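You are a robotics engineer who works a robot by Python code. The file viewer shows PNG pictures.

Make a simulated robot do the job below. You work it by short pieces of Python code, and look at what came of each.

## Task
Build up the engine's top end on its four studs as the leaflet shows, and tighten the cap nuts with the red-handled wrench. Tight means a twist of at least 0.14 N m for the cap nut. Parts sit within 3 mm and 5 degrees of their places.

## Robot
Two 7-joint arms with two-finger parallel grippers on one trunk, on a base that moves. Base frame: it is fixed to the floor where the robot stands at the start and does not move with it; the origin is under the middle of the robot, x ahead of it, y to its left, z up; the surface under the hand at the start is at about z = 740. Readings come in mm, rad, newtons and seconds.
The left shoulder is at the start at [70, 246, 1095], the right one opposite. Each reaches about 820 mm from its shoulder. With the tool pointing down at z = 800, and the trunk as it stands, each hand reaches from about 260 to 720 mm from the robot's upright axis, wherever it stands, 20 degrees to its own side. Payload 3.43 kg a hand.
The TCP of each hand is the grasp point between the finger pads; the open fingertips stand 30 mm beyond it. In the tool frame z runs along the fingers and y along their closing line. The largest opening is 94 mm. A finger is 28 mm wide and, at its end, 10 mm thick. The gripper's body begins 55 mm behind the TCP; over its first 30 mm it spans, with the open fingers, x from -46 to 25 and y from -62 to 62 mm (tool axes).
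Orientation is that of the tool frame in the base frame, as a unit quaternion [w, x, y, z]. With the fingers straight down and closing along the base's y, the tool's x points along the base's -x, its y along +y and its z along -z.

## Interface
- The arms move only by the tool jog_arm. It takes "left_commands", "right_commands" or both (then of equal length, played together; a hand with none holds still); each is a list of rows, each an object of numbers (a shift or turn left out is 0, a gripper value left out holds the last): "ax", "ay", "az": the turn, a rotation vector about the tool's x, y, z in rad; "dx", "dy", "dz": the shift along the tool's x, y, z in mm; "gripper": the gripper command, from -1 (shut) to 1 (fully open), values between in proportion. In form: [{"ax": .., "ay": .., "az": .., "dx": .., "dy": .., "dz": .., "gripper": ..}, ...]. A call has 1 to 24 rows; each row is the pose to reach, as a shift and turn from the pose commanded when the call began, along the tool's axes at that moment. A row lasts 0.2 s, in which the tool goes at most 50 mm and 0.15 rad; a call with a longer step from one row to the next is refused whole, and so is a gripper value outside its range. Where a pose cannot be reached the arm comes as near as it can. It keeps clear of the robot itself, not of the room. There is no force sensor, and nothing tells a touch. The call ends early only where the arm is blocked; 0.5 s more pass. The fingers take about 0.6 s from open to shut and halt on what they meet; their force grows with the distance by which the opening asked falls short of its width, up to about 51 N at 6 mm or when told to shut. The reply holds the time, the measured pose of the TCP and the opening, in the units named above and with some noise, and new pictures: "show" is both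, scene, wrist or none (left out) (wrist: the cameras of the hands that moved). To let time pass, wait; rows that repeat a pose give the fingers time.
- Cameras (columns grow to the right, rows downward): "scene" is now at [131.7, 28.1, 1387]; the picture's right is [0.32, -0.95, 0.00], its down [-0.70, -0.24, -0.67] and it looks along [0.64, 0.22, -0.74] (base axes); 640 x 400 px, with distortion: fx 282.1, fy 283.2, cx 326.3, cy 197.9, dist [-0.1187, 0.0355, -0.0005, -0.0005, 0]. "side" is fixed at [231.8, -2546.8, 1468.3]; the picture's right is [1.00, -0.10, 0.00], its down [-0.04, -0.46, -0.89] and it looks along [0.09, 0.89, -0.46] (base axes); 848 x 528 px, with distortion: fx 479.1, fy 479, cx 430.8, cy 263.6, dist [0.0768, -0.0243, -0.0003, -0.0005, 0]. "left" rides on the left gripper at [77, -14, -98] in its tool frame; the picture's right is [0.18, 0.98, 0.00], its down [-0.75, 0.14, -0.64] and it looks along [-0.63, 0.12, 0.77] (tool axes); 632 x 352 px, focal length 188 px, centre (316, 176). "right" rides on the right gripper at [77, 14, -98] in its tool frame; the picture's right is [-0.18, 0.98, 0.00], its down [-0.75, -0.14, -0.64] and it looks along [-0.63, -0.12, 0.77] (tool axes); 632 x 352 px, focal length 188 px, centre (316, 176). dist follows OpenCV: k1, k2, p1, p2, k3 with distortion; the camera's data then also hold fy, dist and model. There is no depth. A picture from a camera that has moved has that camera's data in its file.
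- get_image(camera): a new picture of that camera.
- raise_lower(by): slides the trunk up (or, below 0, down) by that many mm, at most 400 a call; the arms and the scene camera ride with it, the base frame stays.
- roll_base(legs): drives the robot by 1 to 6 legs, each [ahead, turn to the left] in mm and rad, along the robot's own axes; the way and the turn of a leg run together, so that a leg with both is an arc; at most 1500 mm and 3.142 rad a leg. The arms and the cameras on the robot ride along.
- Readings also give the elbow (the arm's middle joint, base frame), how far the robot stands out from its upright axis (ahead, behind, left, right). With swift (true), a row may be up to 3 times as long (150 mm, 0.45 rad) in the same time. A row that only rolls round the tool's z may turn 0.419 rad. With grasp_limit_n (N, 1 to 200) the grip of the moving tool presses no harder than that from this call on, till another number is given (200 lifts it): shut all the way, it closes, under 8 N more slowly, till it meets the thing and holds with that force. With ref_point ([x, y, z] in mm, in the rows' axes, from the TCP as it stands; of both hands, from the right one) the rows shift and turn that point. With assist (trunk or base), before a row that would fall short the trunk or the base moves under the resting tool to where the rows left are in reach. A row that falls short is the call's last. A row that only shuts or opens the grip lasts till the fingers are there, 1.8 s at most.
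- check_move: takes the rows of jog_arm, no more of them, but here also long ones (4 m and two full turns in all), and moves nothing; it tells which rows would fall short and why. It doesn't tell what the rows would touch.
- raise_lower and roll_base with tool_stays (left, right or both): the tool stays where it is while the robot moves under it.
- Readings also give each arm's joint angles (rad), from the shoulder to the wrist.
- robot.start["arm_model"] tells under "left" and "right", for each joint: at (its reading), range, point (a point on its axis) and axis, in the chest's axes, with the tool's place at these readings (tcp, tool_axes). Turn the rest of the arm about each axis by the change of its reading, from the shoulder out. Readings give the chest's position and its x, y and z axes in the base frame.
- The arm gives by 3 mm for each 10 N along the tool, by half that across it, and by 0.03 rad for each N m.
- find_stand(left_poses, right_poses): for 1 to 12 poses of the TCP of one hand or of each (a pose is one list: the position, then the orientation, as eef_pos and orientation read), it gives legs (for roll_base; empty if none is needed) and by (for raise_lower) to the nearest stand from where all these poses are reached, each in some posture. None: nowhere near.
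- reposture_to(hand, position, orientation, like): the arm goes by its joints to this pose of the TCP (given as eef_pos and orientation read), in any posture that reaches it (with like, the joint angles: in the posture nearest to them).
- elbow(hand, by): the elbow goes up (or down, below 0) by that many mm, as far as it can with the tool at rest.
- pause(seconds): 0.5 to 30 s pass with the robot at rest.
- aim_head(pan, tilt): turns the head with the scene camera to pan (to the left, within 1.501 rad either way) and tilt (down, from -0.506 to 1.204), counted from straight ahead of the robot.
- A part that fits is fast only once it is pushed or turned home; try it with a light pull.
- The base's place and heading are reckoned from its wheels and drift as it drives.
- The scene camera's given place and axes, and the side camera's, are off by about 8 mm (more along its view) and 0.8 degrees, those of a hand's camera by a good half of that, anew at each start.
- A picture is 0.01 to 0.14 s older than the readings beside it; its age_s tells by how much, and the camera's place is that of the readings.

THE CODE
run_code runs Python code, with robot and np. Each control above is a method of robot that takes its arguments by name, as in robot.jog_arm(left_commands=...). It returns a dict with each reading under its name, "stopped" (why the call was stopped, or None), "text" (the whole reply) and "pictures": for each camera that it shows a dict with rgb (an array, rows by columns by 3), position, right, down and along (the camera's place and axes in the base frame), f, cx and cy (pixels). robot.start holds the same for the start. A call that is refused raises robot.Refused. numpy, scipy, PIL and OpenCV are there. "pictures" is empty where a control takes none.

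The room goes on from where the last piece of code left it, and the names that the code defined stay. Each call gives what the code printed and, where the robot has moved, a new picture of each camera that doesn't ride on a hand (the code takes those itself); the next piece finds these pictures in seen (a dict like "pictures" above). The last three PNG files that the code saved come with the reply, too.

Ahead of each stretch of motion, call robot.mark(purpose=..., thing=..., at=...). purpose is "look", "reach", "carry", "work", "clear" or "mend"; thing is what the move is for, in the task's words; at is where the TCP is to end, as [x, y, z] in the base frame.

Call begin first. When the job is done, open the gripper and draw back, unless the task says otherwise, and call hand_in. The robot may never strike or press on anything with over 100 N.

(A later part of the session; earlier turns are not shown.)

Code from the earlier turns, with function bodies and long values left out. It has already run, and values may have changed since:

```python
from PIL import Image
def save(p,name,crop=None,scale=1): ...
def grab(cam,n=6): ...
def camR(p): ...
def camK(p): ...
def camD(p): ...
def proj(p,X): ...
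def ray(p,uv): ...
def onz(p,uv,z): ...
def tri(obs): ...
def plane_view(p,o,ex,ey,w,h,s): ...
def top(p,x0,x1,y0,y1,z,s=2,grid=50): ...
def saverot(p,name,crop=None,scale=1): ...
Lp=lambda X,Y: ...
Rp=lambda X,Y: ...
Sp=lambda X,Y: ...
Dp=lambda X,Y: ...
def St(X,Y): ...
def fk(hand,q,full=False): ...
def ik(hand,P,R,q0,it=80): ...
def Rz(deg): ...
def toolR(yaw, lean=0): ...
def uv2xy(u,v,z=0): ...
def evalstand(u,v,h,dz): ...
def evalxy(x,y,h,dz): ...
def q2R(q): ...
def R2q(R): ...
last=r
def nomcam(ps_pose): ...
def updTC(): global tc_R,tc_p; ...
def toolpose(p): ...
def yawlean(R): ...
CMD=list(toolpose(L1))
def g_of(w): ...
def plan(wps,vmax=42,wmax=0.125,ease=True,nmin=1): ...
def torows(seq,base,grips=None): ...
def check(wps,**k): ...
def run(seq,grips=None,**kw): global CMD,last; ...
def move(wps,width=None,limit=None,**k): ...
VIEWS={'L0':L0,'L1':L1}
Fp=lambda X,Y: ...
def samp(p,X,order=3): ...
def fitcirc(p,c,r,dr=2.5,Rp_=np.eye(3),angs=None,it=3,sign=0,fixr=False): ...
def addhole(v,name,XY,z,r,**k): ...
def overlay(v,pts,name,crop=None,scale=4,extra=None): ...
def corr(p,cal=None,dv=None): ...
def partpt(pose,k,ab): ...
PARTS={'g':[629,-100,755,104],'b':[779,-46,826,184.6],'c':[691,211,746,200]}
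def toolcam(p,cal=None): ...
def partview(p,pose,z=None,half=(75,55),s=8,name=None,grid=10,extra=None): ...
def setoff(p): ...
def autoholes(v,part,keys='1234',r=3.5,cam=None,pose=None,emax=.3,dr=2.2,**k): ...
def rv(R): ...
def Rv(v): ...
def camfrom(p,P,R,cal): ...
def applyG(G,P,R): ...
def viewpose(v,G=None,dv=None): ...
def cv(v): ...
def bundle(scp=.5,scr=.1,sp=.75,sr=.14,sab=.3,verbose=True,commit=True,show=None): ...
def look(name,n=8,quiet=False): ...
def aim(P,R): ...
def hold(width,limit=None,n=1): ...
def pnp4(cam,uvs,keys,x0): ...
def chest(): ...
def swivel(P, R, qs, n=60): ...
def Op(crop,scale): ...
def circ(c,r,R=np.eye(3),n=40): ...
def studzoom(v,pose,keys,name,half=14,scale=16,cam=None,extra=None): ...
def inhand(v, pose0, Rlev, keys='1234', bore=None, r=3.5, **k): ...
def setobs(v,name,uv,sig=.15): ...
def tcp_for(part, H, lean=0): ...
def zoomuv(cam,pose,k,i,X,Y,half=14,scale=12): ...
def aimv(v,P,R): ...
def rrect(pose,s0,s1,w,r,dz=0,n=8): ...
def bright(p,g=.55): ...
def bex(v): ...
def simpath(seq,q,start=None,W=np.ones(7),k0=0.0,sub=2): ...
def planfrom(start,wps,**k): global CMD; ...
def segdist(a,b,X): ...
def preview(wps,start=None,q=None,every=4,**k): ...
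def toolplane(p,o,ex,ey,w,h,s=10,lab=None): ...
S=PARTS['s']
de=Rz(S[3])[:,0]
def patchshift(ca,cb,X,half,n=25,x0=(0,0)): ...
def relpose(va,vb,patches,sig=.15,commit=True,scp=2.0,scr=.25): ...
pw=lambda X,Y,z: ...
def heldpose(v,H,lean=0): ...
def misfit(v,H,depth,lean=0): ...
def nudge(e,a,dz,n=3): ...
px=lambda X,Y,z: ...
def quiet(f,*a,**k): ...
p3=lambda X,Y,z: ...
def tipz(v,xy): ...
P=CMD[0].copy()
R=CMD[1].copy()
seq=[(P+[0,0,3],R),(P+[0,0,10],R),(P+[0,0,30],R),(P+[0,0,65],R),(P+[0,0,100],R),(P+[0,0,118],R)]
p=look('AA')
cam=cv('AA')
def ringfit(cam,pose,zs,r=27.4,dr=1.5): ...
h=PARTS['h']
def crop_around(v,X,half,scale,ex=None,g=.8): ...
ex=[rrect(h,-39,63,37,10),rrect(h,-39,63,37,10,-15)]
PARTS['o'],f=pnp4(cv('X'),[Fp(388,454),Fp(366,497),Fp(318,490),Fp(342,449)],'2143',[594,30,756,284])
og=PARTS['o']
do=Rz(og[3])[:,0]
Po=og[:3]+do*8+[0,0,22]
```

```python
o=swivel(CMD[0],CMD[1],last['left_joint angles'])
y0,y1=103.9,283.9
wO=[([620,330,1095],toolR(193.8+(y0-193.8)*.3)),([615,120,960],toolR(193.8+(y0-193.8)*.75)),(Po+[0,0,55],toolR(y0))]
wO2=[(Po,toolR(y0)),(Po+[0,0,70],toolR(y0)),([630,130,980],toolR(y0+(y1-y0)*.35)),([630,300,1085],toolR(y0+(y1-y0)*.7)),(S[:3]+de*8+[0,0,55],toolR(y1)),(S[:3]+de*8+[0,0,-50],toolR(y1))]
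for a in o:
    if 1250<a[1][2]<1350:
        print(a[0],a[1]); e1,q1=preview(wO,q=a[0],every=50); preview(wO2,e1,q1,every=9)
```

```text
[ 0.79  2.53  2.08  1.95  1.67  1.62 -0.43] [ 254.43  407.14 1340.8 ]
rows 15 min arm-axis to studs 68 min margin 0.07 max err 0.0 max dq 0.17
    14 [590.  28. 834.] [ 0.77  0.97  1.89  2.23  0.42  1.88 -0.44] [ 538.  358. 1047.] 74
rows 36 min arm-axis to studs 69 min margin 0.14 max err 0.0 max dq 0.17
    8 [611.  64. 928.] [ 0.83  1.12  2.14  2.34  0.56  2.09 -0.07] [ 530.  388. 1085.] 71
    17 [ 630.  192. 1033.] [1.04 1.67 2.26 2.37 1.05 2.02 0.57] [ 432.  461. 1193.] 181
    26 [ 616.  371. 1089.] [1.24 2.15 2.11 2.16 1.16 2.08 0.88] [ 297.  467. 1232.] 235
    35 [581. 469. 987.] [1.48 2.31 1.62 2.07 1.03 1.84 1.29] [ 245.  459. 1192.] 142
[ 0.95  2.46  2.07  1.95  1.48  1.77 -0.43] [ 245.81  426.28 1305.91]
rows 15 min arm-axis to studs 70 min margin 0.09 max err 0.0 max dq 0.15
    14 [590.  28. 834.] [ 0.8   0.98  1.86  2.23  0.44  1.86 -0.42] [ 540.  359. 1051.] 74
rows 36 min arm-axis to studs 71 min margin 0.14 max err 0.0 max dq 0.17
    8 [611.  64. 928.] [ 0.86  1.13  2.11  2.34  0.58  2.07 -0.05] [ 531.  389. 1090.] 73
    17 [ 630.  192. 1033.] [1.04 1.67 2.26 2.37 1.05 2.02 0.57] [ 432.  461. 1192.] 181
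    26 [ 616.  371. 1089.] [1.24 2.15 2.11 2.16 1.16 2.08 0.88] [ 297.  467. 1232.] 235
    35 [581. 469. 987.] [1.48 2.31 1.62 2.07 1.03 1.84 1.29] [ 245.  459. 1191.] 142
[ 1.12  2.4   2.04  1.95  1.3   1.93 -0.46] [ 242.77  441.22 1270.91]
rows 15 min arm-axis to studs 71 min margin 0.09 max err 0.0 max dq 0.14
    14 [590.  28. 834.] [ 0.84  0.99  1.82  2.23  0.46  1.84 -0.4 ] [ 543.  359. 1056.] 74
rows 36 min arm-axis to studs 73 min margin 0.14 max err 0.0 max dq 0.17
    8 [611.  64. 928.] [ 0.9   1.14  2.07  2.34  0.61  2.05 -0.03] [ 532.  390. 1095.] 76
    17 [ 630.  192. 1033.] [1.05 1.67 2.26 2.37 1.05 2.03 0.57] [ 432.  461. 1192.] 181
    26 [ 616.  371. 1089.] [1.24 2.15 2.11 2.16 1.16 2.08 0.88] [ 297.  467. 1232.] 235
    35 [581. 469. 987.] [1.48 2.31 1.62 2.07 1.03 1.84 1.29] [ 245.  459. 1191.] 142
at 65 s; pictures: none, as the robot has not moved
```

```python
for a in o:
    if 1100<a[1][2]<1200:
        print(a[0],a[1]); e1,q1=preview(wO,q=a[0],every=50); preview(wO2,e1,q1,every=12)
print('lean')
for ln in (25,35):
    Pl=og[:3]+do*45+[0,0,22]
    w=[([640,330,1095],toolR(215,0)),([650,120,980],toolR(258,ln*.5)),(Pl+[0,0,55],toolR(283.9,ln))]
    e1,q1=preview(w,every=5)
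    w=[(Pl,toolR(283.9,ln)),(Pl+[0,0,70],toolR(283.9,ln)),([650,130,980],toolR(220,ln*.6)),([650,300,1095],toolR(160,ln*.6)),(S[:3]+de*45+[0,0,55],toolR(103.9,ln)),(S[:3]+de*45+[0,0,-50],toolR(103.9,ln))]
    preview(w,e1,q1,every=6)
```

```text
[ 1.58  2.26  1.89  1.95  0.78  2.4  -0.67] [ 256.35  463.42 1180.88]
rows 15 min arm-axis to studs 114 min margin 0.09 max err 0.0 max dq 0.13
    14 [590.  28. 834.] [ 1.32  0.99  1.33  2.23  0.71  1.56 -0.18] [ 576.  349. 1121.] 116
rows 36 min arm-axis to studs 109 min margin 0.14 max err 0.0 max dq 0.18
    11 [626. 104. 959.] [1.49 1.34 1.57 2.35 0.92 1.85 0.29] [ 513.  420. 1166.] 137
    23 [ 630.  301. 1085.] [1.66 1.9  1.83 2.24 0.88 2.36 0.66] [ 361.  475. 1175.] 201
    35 [581. 469. 987.] [1.86 2.32 1.46 2.07 0.68 2.18 1.1 ] [ 250.  456. 1120.] 133
[ 1.72  2.24  1.83  1.95  0.6   2.56 -0.78] [ 264.32  465.4  1158.65]
rows 15 min arm-axis to studs 136 min margin 0.09 max err 0.0 max dq 0.15
    14 [590.  28. 834.] [ 1.47  0.96  1.18  2.23  0.79  1.47 -0.11] [ 585.  341. 1143.] 138
rows 36 min arm-axis to studs 129 min margin 0.14 max err 0.0 max dq 0.18
    11 [626. 104. 959.] [1.68 1.34 1.37 2.35 0.96 1.8  0.32] [ 514.  419. 1178.] 147
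    23 [ 630.  301. 1085.] [1.85 1.89 1.67 2.24 0.78 2.46 0.6 ] [ 367.  475. 1159.] 190
    35 [581. 469. 987.] [1.96 2.33 1.42 2.07 0.57 2.28 1.03] [ 253.  453. 1103.] 129
[ 1.83  2.22  1.78  1.95  0.42  2.71 -0.91] [ 272.06  465.9  1141.01]
rows 15 min arm-axis to studs 145 min margin 0.09 max err 0.0 max dq 0.17
    14 [590.  28. 834.] [ 1.53  0.94  1.12  2.23  0.82  1.43 -0.08] [ 588.  338. 1152.] 148
rows 36 min arm-axis to studs 129 min margin 0.14 max err 0.0 max dq 0.18
    11 [626. 104. 959.] [1.76 1.33 1.29 2.35 0.98 1.77 0.33] [ 514.  419. 1184.] 152
    23 [ 630.  301. 1085.] [1.92 1.89 1.61 2.24 0.74 2.5  0.57] [ 369.  474. 1154.] 186
    35 [581. 469. 987.] [1.96 2.33 1.41 2.07 0.57 2.28 1.02] [ 254.  453. 1101.] 129
[ 1.91  2.21  1.74  1.95  0.23  2.87 -1.06] [ 278.45  465.63 1128.33]
rows 15 min arm-axis to studs 153 min margin 0.08 max err 0.0 max dq 0.18
    14 [590.  28. 834.] [ 1.58  0.93  1.06  2.23  0.85  1.39 -0.06] [ 591.  334. 1160.] 157
rows 36 min arm-axis to studs 129 min margin 0.14 max err 0.0 max dq 0.18
    11 [626. 104. 959.] [1.83 1.33 1.22 2.35 1.   1.75 0.34] [ 514.  419. 1188.] 156
    23 [ 630.  301. 1085.] [1.98 1.89 1.56 2.24 0.7  2.53 0.55] [ 371.  473. 1149.] 183
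    35 [581. 469. 987.] [1.97 2.33 1.41 2.07 0.56 2.29 1.02] [ 254.  453. 1100.] 129
lean
rows 17 min arm-axis to studs 129 min margin 0.18 max err 0.0 max dq 0.27
    4 [ 640.  324. 1095.] [1.58 1.91 1.91 2.16 0.87 2.37 0.32] [ 358.  475. 1183.] 208
    9 [ 650.  161. 1013.] [1.55 1.41 1.68 2.32 0.73 2.22 1.61] [ 495.  432. 1175.] 151
    14 [620.  26. 881.] [1.27 0.75 1.54 2.01 0.48 2.31 2.42] [ 604.  289. 1105.] 159
    16 [599.  -8. 834.] [1.16 0.58 1.52 1.86 0.43 2.32 2.59] [ 607.  243. 1070.] 191
rows 36 min arm-axis to studs 141 min margin 0.05 max err 0.0 max dq 0.24
    5 [605.   2. 888.] [1.32 0.65 1.5  2.01 0.48 2.35 2.38] [ 615.  260. 1110.] 189
    11 [645.  95. 957.] [1.56 1.13 1.46 2.32 0.57 2.13 1.67] [ 558.  379. 1169.] 141
    17 [ 650.  195. 1039.] [1.76 1.68 1.58 2.47 0.78 2.02 0.66] [ 426.  463. 1174.] 173
    23 [ 650.  309. 1095.] [ 1.79  2.03  1.76  2.28  1.03  2.04 -0.51] [ 326.  475. 1157.] 206
    29 [ 588.  474. 1093.] [ 1.62  2.31  1.83  1.86  1.26  2.13 -1.85] [ 243.  459. 1173.] 226
    35 [572. 505. 987.] [ 1.67  2.33  1.51  1.73  1.29  1.97 -2.25] [ 241.  458. 1154.] 154
rows 17 min arm-axis to studs 131 min margin 0.17 max err 0.0 max dq 0.26
    4 [ 641.  322. 1095.] [1.59 1.9  1.91 2.17 0.87 2.37 0.34] [ 360.  475. 1183.] 208
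    9 [ 649.  163. 1014.] [1.53 1.38 1.7  2.33 0.63 2.32 1.57] [ 503.  427. 1174.] 148
    14 [620.  27. 882.] [1.29 0.66 1.51 1.93 0.35 2.53 2.27] [ 612.  263. 1103.] 183
    16 [599.  -8. 834.] [1.18 0.47 1.47 1.73 0.33 2.55 2.42] [ 611.  212. 1069.] 222
rows 36 min arm-axis to studs 148 min margin 0.00 max err 6.8 max dq 0.24
    5 [605.   2. 888.] [1.37 0.55 1.42 1.91 0.41 2.53 2.27] [ 623.  230. 1117.] 220
    11 [644.  95. 957.] [1.62 1.06 1.38 2.32 0.45 2.24 1.68] [ 572.  363. 1176.] 154
    17 [ 650.  195. 1040.] [1.82 1.7  1.5  2.51 0.68 2.   0.71] [ 419.  465. 1169.] 173
    23 [ 649.  310. 1095.] [ 1.89  2.1   1.69  2.33  1.05  1.94 -0.49] [ 307.  472. 1139.] 203
    29 [ 588.  474. 1093.] [ 1.71  2.33  1.77  1.81  1.34  2.12 -1.88] [ 240.  457. 1154.] 220
    35 [572. 505. 987.] [ 1.72  2.31  1.46  1.62  1.39  2.03 -2.36] [ 246.  459. 1144.] 160
at 65 s; pictures: none, as the robot has not moved
```

```python
LN=25; Pl=og[:3]+do*47+[0,0,22.5]
robot.mark(purpose='reach',thing='orange head gasket',at=Pl.tolist())
w=[([640,330,1095],toolR(215,0)),([650,120,980],toolR(258,LN*.5)),(Pl+[0,0,45],toolR(283.9,LN))]
print(check([aim(*x) for x in w]))
move([aim(*x) for x in w],width=88)
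p=look('AB')
saverot(p,'a.png',None,2.2)
RL=toolR(0,LN)
HO=inhand('AB',[-47,0,-67.5,0],RL,bore=25.4)
```

```text
every row is in reach
AB t 69.2 TCP [597.06  -9.93 822.77] yaw/lean/roll [-76.21  25.33  -0.14] | meas-cmd [-0.81 -0.14 -1.86] [ 0.36  0.23 -0.15] | read-cam [ 1.94 -1.37  0.53] w 88.4
   q [1.147, 0.564, 1.515, 1.829, 0.431, 2.299, 2.592] elbow [605.7, 236.8, 1064.9] chest [201.3, -30.0, 1174.7] base [202.7, -30.2, -0.3]
   1 [-75.57 -24.5  -68.65] r 3.33 e 0.14
   2 [-75.53  27.32 -68.65] r 3.33 e 0.11
   3 [-17.57  27.49 -68.65] r 3.33 e 0.12
   4 [-17.48 -24.69 -68.65] r 3.34 e 0.10
   b [-46.58   1.35 -68.65] r 25.32 e 0.16
AB in hand [-46.54   1.39 -68.64   0.  ] res [-0.13  0.    0.08 -0.01 -0.1   0.02  0.1  -0.06  0.05  0.05]
at 69 s; pictures: scene, side, a.png
```

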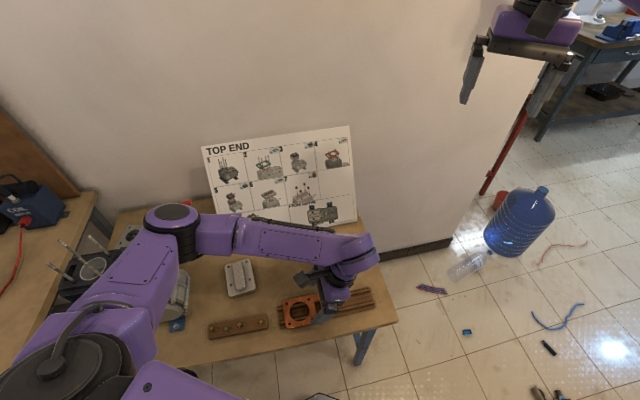

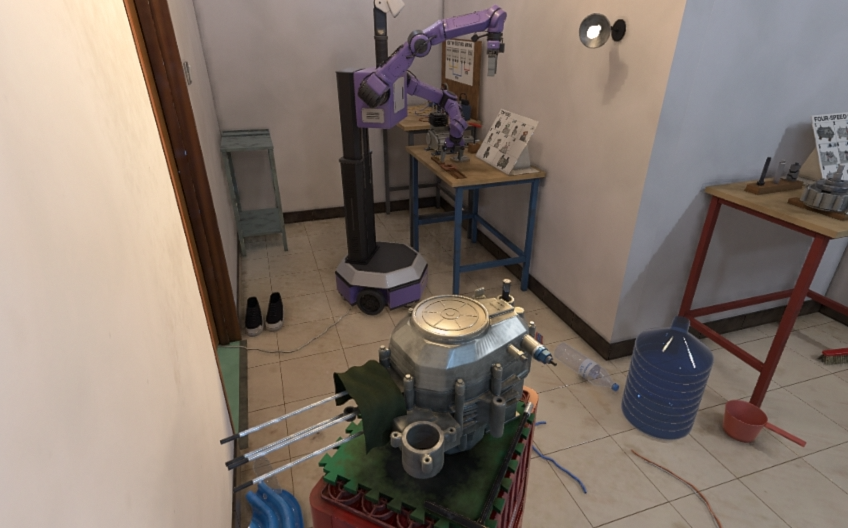

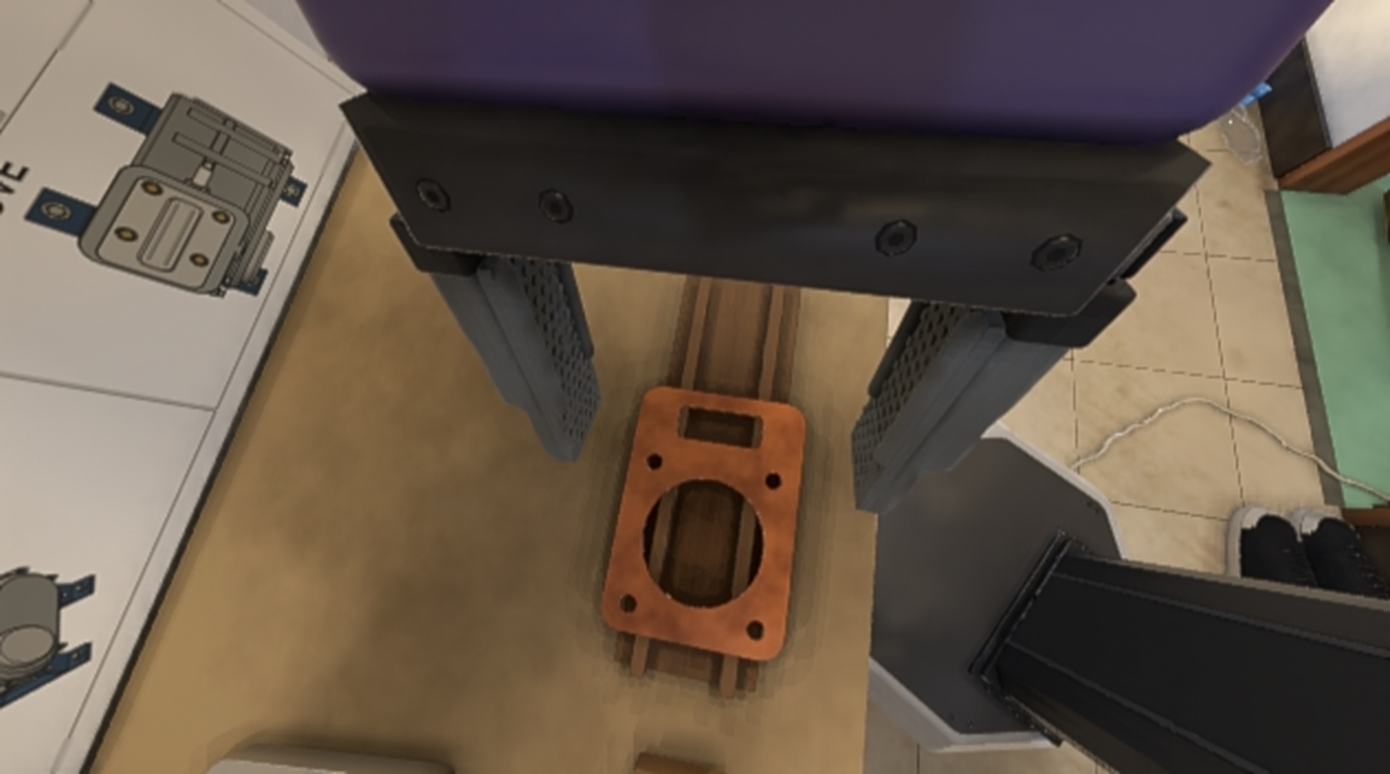

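```python
R=CMD[1].copy(); P=CMD[0]+R[:,1]*1.3+[0,0,-47]
seq=plan([(P,R)],vmax=14)
run(seq+[(P,R),(P,R)],[g_of(84)]*len(seq)+[None,-1],grasp_limit_n=25)
p=look('AC')
HO=inhand('AC',[-46.5,0,-21.6,0],RL,bore=25.3)
saverot(p,'a.png',(150,0,480,220),4)
```

```text
AC t 71.3 TCP [599.92  -9.26 776.36] yaw/lean/roll [-76.25  25.32  -0.15] | meas-cmd [ 0.79  0.22 -1.26] [ 0.35  0.24 -0.18] | read-cam [ 1.08 -0.64  1.14] w 73.3
   q [1.054, 0.532, 1.506, 1.73, 0.4, 2.197, 2.608] elbow [594.6, 232.8, 1040.0] chest [201.3, -30.0, 1174.6] base [202.7, -30.2, -0.3]
   1 [-75.19 -26.69 -21.05] r 3.46 e 0.13
   2 [-75.63  25.46 -21.05] r 3.57 e 0.09
   3 [-17.55  25.57 -21.05] r 3.47 e 0.06
   4 [-17.34 -26.37 -21.05] r 3.36 e 0.11
   b [-46.41  -0.56 -21.05] r 25.33 e 0.19
AC in hand [-46.42  -0.51 -21.05   0.29] res [ 0.06 -0.17 -0.21  0.09  0.09  0.01 -0.    0.08  0.07  0.01]
at 71 s; pictures: scene, side, a.png
```

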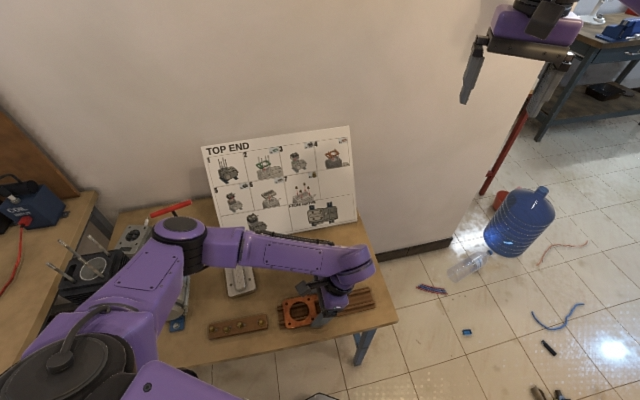

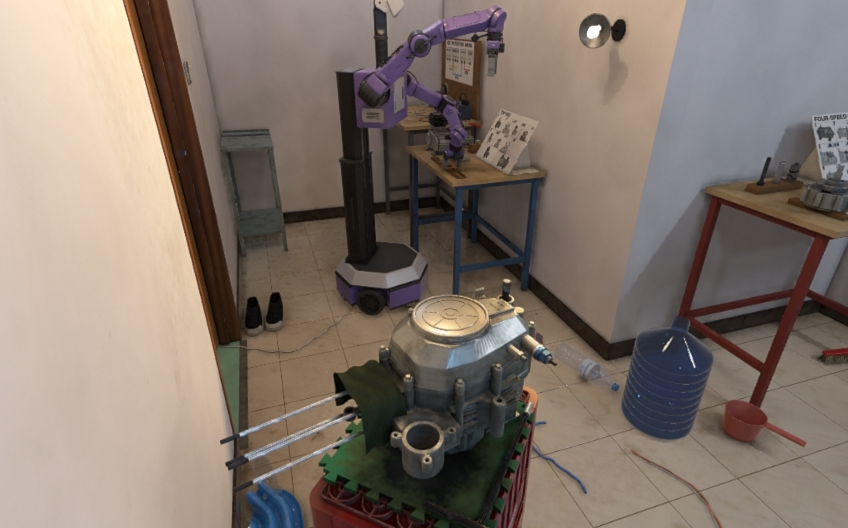

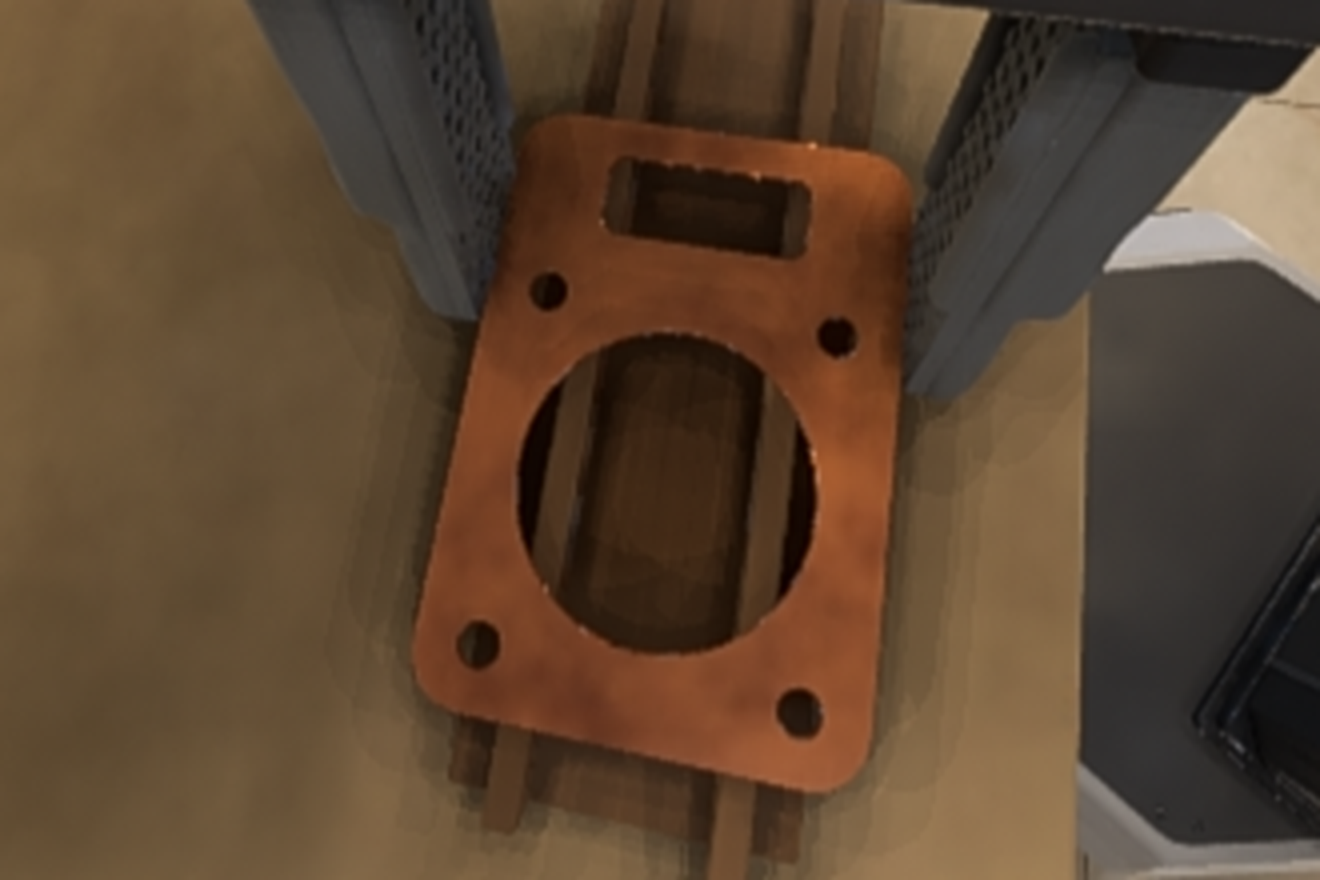

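```python
Pa,Ra=tcp_for(S+[0,0,5.5,0],HO,LN)
robot.mark(purpose='carry',thing='orange head gasket',at=(Pa-[0,0,72]).tolist())
w=[(CMD[0]+[0,0,70],CMD[1]),([665,120,990],toolR(225,LN)),([665,300,1100],toolR(160,LN)),aim(Pa+[0,0,32],Ra)]
preview(w,every=6); 
w=[(CMD[0]+[0,0,70],CMD[1]),([665,120,990],toolR(225,LN*.65)),([665,300,1105],toolR(160,LN*.75)),aim(Pa+[0,0,32],Ra)]
preview(w,every=6); print(check(w))
```

```text
rows 28 min arm-axis to studs 164 min margin 0.00 max err 0.0 max dq 0.27
    5 [629.  32. 928.] [1.51 0.75 1.41 2.11 0.49 2.35 2.13] [ 613.  286. 1155.] 191
    11 [ 665.  148. 1014.] [1.87 1.37 1.31 2.45 0.5  2.12 1.21] [ 503.  426. 1192.] 165
    17 [ 665.  266. 1095.] [ 2.04  1.99  1.53  2.42  0.87  1.95 -0.07] [ 346.  473. 1133.] 190
    23 [ 628.  411. 1099.] [ 1.87  2.23  1.72  2.01  1.18  2.08 -1.45] [ 272.  464. 1134.] 203
    27 [ 570.  507. 1095.] [ 1.55  2.29  1.83  1.68  1.23  2.29 -2.36] [ 250.  461. 1185.] 237
rows 28 min arm-axis to studs 149 min margin 0.09 max err 0.0 max dq 0.27
    5 [629.  32. 927.] [1.46 0.8  1.47 2.12 0.52 2.3  2.12] [ 607.  298. 1147.] 175
    11 [ 665.  148. 1015.] [1.73 1.4  1.49 2.39 0.66 2.07 1.15] [ 497.  430. 1184.] 160
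    17 [ 665.  266. 1099.] [ 1.88  1.9   1.68  2.34  0.93  2.04 -0.1 ] [ 364.  474. 1158.] 197
    23 [ 628.  411. 1103.] [ 1.76  2.21  1.79  2.    1.21  2.08 -1.44] [ 274.  467. 1152.] 212
    27 [ 570.  507. 1095.] [ 1.51  2.3   1.84  1.68  1.27  2.26 -2.35] [ 248.  460. 1192.] 239
left hand would fall short: row 24 (row 24: joint 6, 7 at its end (1 is at the shoulder); short by 1.0 mm and 0.541 rad; another posture of the arm reaches the last pose; with assist the robot looks for a place from which the rows are in reach)
at 71 s; pictures: scene, side
```

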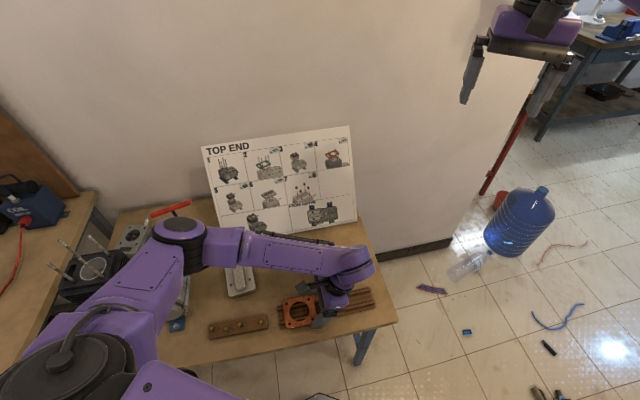

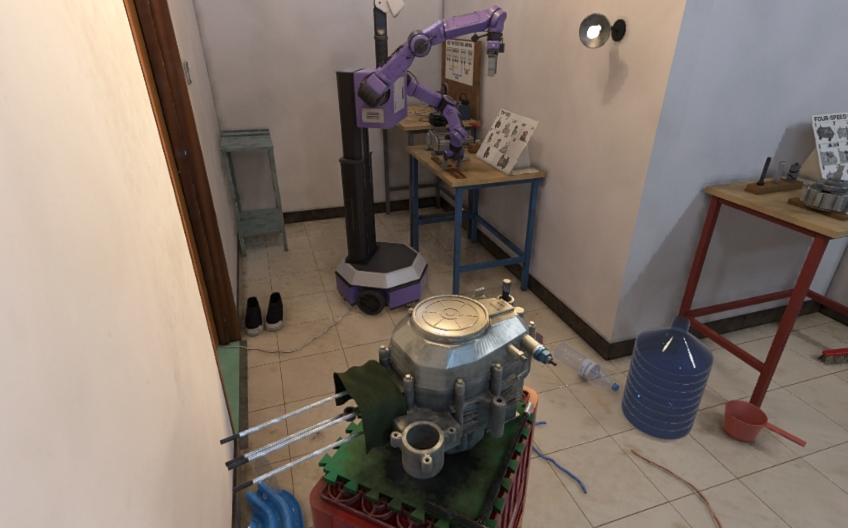

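```python
seq=plan(w); run(seq[:13]); print(last['left_width'],last['left_joint angles'])
rest=seq[13:]; Pe,Re=aim(Pa,Ra); P0_=rest[-1][0]
rest=rest+[(P0_+(Pe-P0_)*f,Re) for f in (.35,.7,.92,1)]
t=robot.check_move(left_commands=torows(rest,CMD))['text']; print(t)
if 'every row' in t:
    run(rest)
    p=look('AD')
    saverot(p,'a.png',(190,0,440,220),4.6)
    studzoom('AD',S,'1234','b.png',half=10,scale=17)
    inhand('AD',HO,RL,keys='',bore=25.3) if False else None
```

```text
73.2 [1.805, 1.492, 1.475, 2.409, 0.689, 2.061, 0.962]
every row is in reach
AD t 78.6 TCP [ 571.44  506.43 1060.38] yaw/lean/roll [103.58  25.02   0.11] | meas-cmd [ 1.85 -0.69 -2.59] [ 0.03  0.12 -0.06] | read-cam [-0.74 -0.03  1.82] w 73.2
   q [1.55, 2.307, 1.738, 1.707, 1.299, 2.154, -2.307] elbow [244.9, 460.0, 1182.7] chest [201.4, -29.0, 1174.5] base [202.7, -30.2, -0.3]
at 79 s; pictures: scene, side, a.png, b.png
```

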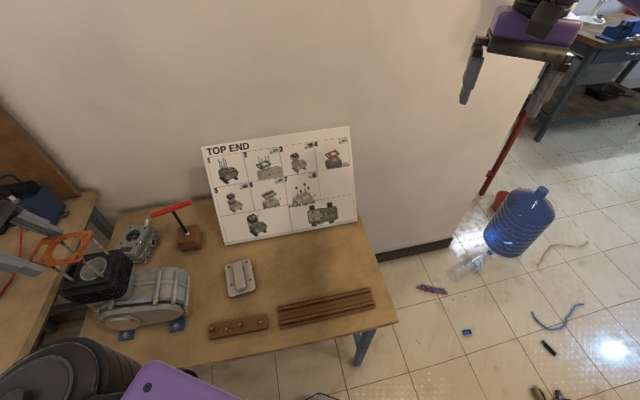

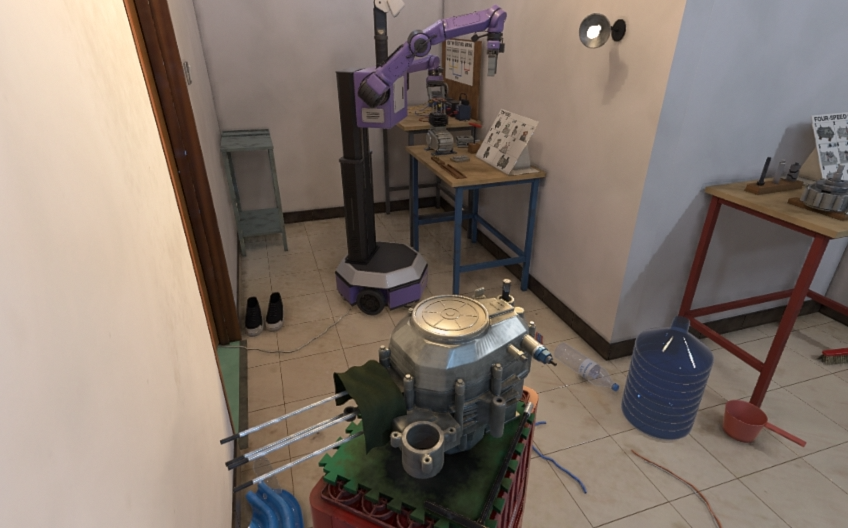

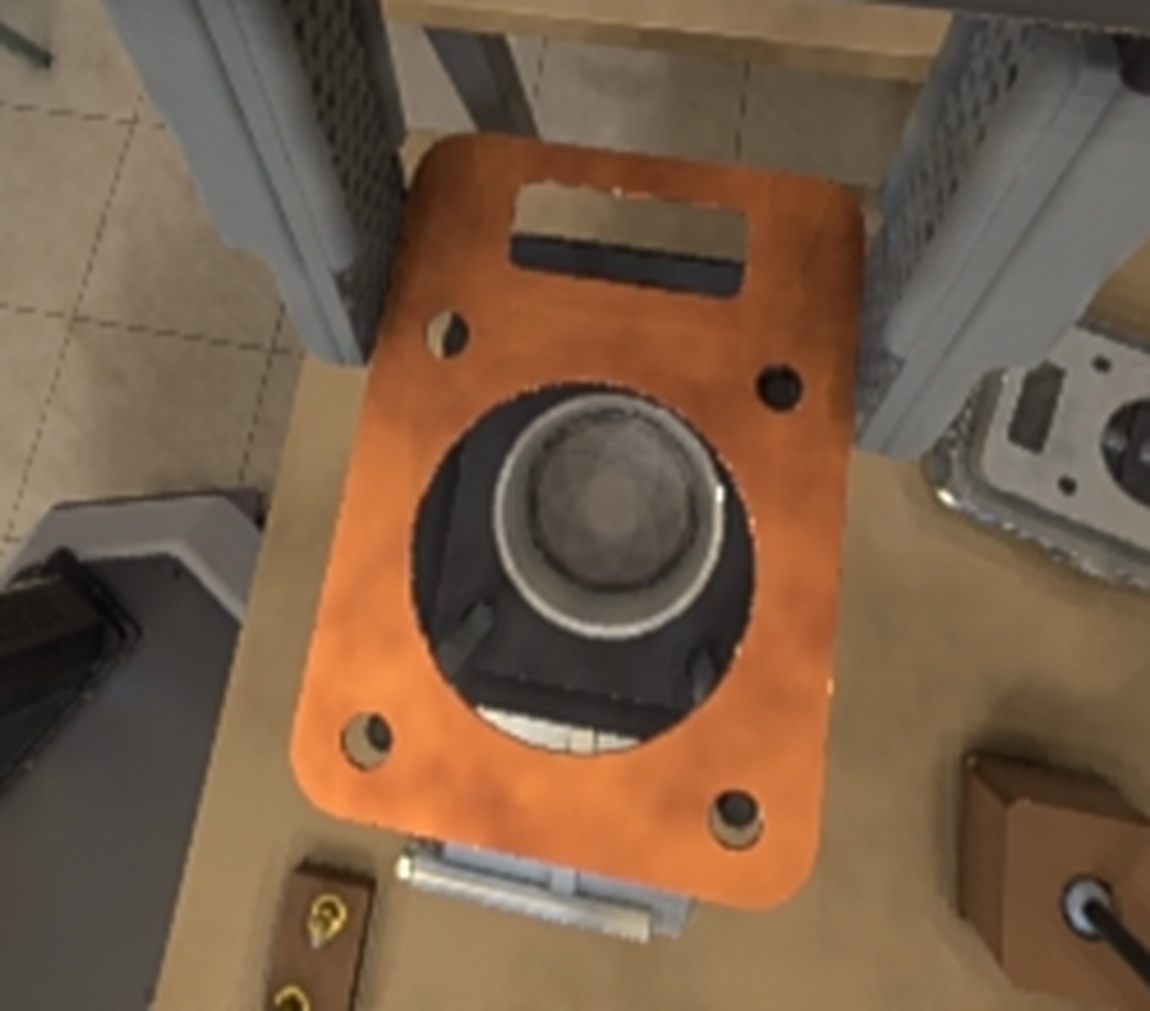

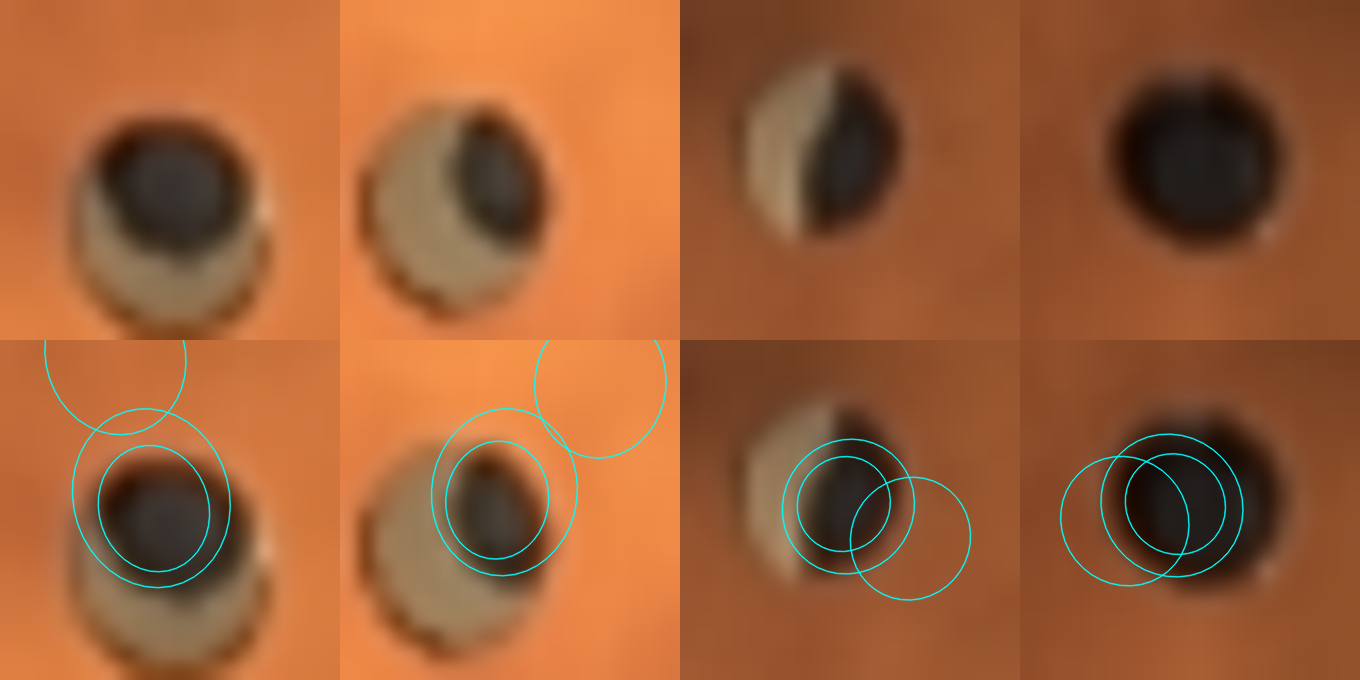

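```python
Rs=Rz(S[3]); P=CMD[0]+Rs@np.array([-.2,-.8,0]); R=CMD[1].copy()
run([(P+[0,0,dz],R) for dz in (-1,-3.5,-7,-12,-18)])
p=look('AE')
saverot(p,'a.png',(190,0,440,220),4.6)
```

```text
AE t 80.0 TCP [ 571.92  506.88 1043.46] yaw/lean/roll [103.51  25.02   0.04] | meas-cmd [ 1.51 -0.23 -1.51] [ 0.04  0.05 -0.13] | read-cam [1.68 0.52 1.04] w 73.2
   q [1.581, 2.307, 1.684, 1.714, 1.299, 2.108, -2.292] elbow [245.8, 460.6, 1176.8] chest [201.3, -28.9, 1174.5] base [202.7, -30.2, -0.3]
at 80 s; pictures: scene, side, a.png
```

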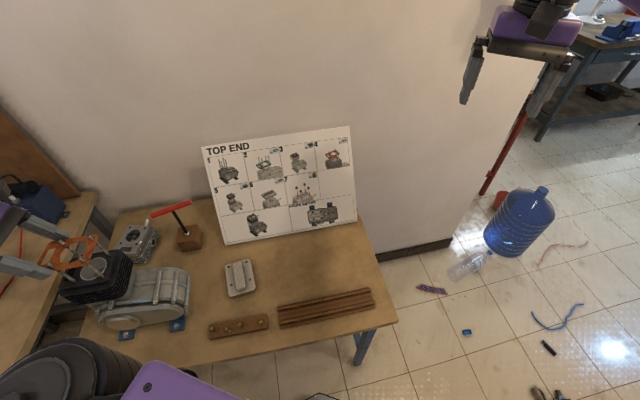

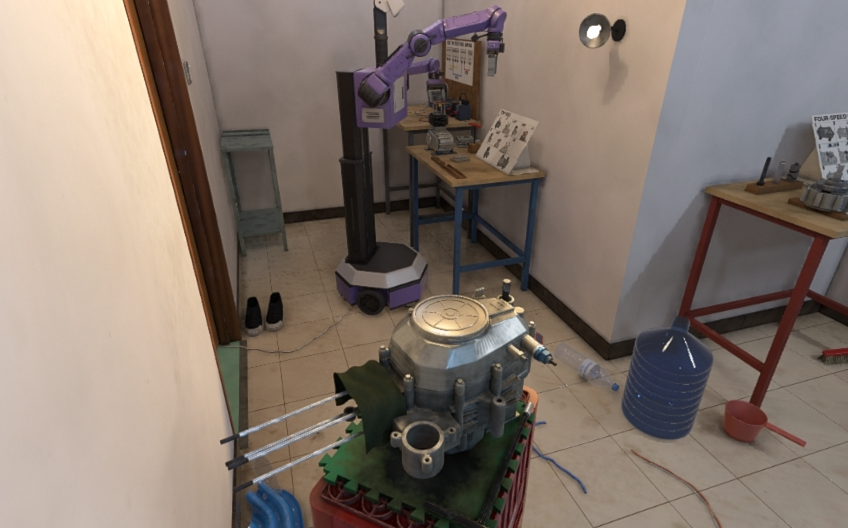

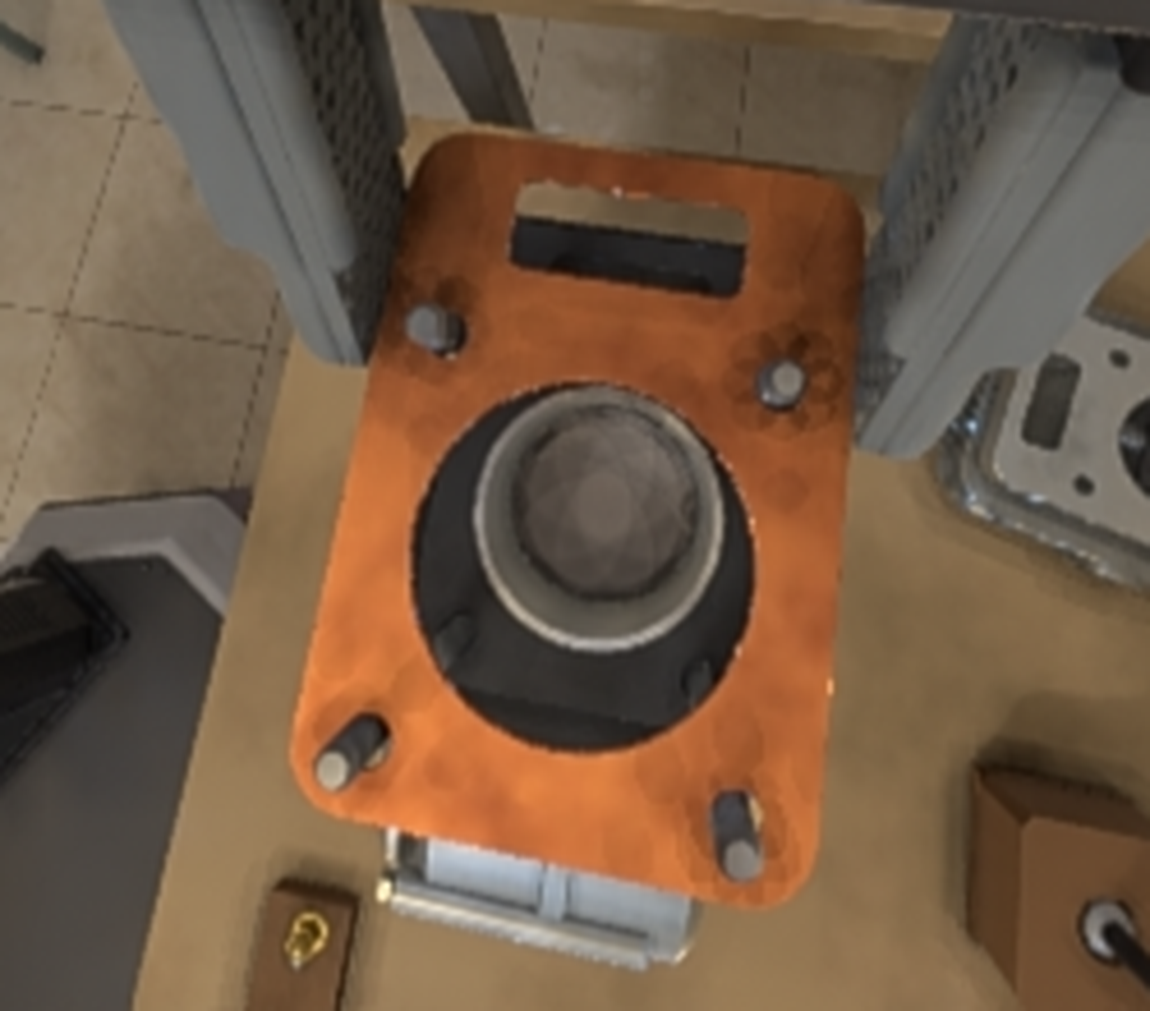

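```python
P=CMD[0]+Rs@np.array([0,.2,0]); R=CMD[1].copy()
run([(P+[0,0,dz],R) for dz in (-7,-18,-30,-41,-49,-53,-53)])
P=CMD[0].copy()
robot.mark(purpose='clear',thing='orange head gasket',at=(P-R[:,2]*60).tolist())
run([(P,R),(P-R[:,2]*12,R),(P-R[:,2]*38,R),(P-R[:,2]*60,R)],[g_of(88)]*4)
p=look('AF')
saverot(p,'a.png',(190,0,440,220),4.6)
for z in (960,961,962):
    c,r_,e=fitcirc(cv('AF'),[S[0],S[1],z],25.3,dr=1.5,sign=1); print(z,c,r_,e)
h=PARTS['h']; dh=Rz(h[3])[:,0]; Ph=h[:3]+dh*10+[0,0,13.5]; Rh=toolR(h[3])
wH=[(CMD[0]+[5,0,60],toolR(112,20)),([700,560,1040],toolR(150,5)),(Ph+[0,0,70],Rh),(Ph,Rh)]
e1,q1=preview(wH,every=3)
X=np.array([partpt(S,kk,[58,52])-[0,0,hh] for kk in '1234' for hh in (0,40,80,120)])
C,Rc=chest()
for a in swivel(Ph,Rh,q1):
    pts=C+fk('left',a[0],True)[2]@Rc.T; print(a[0],a[1],'%.2f'%a[2],[round(segdist(pts[i],pts[i+1],X)) for i in (2,3,4)])
```

```text
AF t 83.2 TCP [ 564.32  533.11 1044.56] yaw/lean/roll [103.61  25.03   0.07] | meas-cmd [ 0.09  1.33 -1.76] [ 0.03  0.08 -0.04] | read-cam [ 0.08 -1.51  2.34] w 88.1
   q [1.548, 2.299, 1.695, 1.625, 1.288, 2.14, -2.388] elbow [245.5, 458.9, 1182.3] chest [201.3, -29.2, 1174.5] base [202.7, -30.2, -0.3]
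960 [584.83 461.95 960.  ] 24.780175456552772 0.338628836347712
961 [584.79 462.17 961.  ] 24.655327838766222 0.3360262269869848
962 [584.76 462.37 962.  ] 24.530242082692418 0.3271193275200678
rows 15 min arm-axis to studs 49 min margin 0.26 max err 0.0 max dq 0.16
    2 [ 580.  534. 1104.] [ 1.5   2.27  1.89  1.66  1.16  2.22 -2.09] [ 255.  463. 1196.] 250
    5 [ 651.  552. 1074.] [ 1.52  2.05  1.83  1.52  1.02  2.11 -1.67] [ 317.  475. 1188.] 211
    8 [ 716.  560. 1020.] [ 1.54  1.83  1.69  1.34  0.96  1.96 -1.25] [ 383.  473. 1179.] 165
    11 [764. 556. 905.] [ 1.49  1.58  1.39  1.07  1.23  1.59 -0.78] [ 450.  455. 1167.] 99
    14 [766. 556. 810.] [ 1.28  1.41  1.26  0.87  1.59  1.28 -0.68] [ 489.  434. 1145.] 49
[ 1.91  1.06 -0.16  0.87  2.69  1.02 -0.92] [ 549.37  387.49 1192.95] 0.18 [162, 111, 95]
[ 1.93  1.14 -0.01  0.87  2.46  1.04 -0.84] [ 536.34  400.46 1188.7 ] 0.41 [157, 109, 87]
[ 1.91  1.22  0.16  0.87  2.24  1.08 -0.77] [ 523.87  411.5  1181.75] 0.62 [152, 103, 79]
[ 1.85  1.29  0.35  0.87  2.05  1.13 -0.73] [ 512.94  420.05 1173.24] 0.82 [146, 94, 71]
[ 1.75  1.34  0.57  0.87  1.89  1.18 -0.71] [ 504.24  425.99 1164.65] 0.84 [142, 87, 64]
[ 1.61  1.38  0.8   0.87  1.77  1.22 -0.69] [ 497.73  429.87 1157.02] 0.84 [138, 81, 58]
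[ 1.45  1.4   1.03  0.87  1.67  1.25 -0.69] [ 492.85  432.38 1150.45] 0.84 [135, 77, 53]
[ 1.28  1.41  1.26  0.87  1.59  1.28 -0.68] [ 488.97  434.1  1144.63] 0.84 [132, 73, 49]
[ 1.11  1.42  1.49  0.87  1.52  1.31 -0.69] [ 485.64  435.33 1139.17] 0.84 [130, 68, 45]
[ 0.93  1.42  1.72  0.87  1.45  1.34 -0.69] [ 482.6   436.24 1133.69] 0.84 [127, 63, 41]
[ 0.75  1.41  1.95  0.87  1.38  1.37 -0.69] [ 479.63  436.87 1127.78] 0.62 [124, 57, 37]
[ 0.58  1.39  2.18  0.87  1.3   1.41 -0.7 ] [ 476.55  437.19 1120.96] 0.39 [121, 51, 33]
[ 0.43  1.37  2.41  0.87  1.2   1.45 -0.71] [ 473.22  437.01 1112.51] 0.16 [118, 44, 27]
at 83 s; pictures: scene, side, a.png
```

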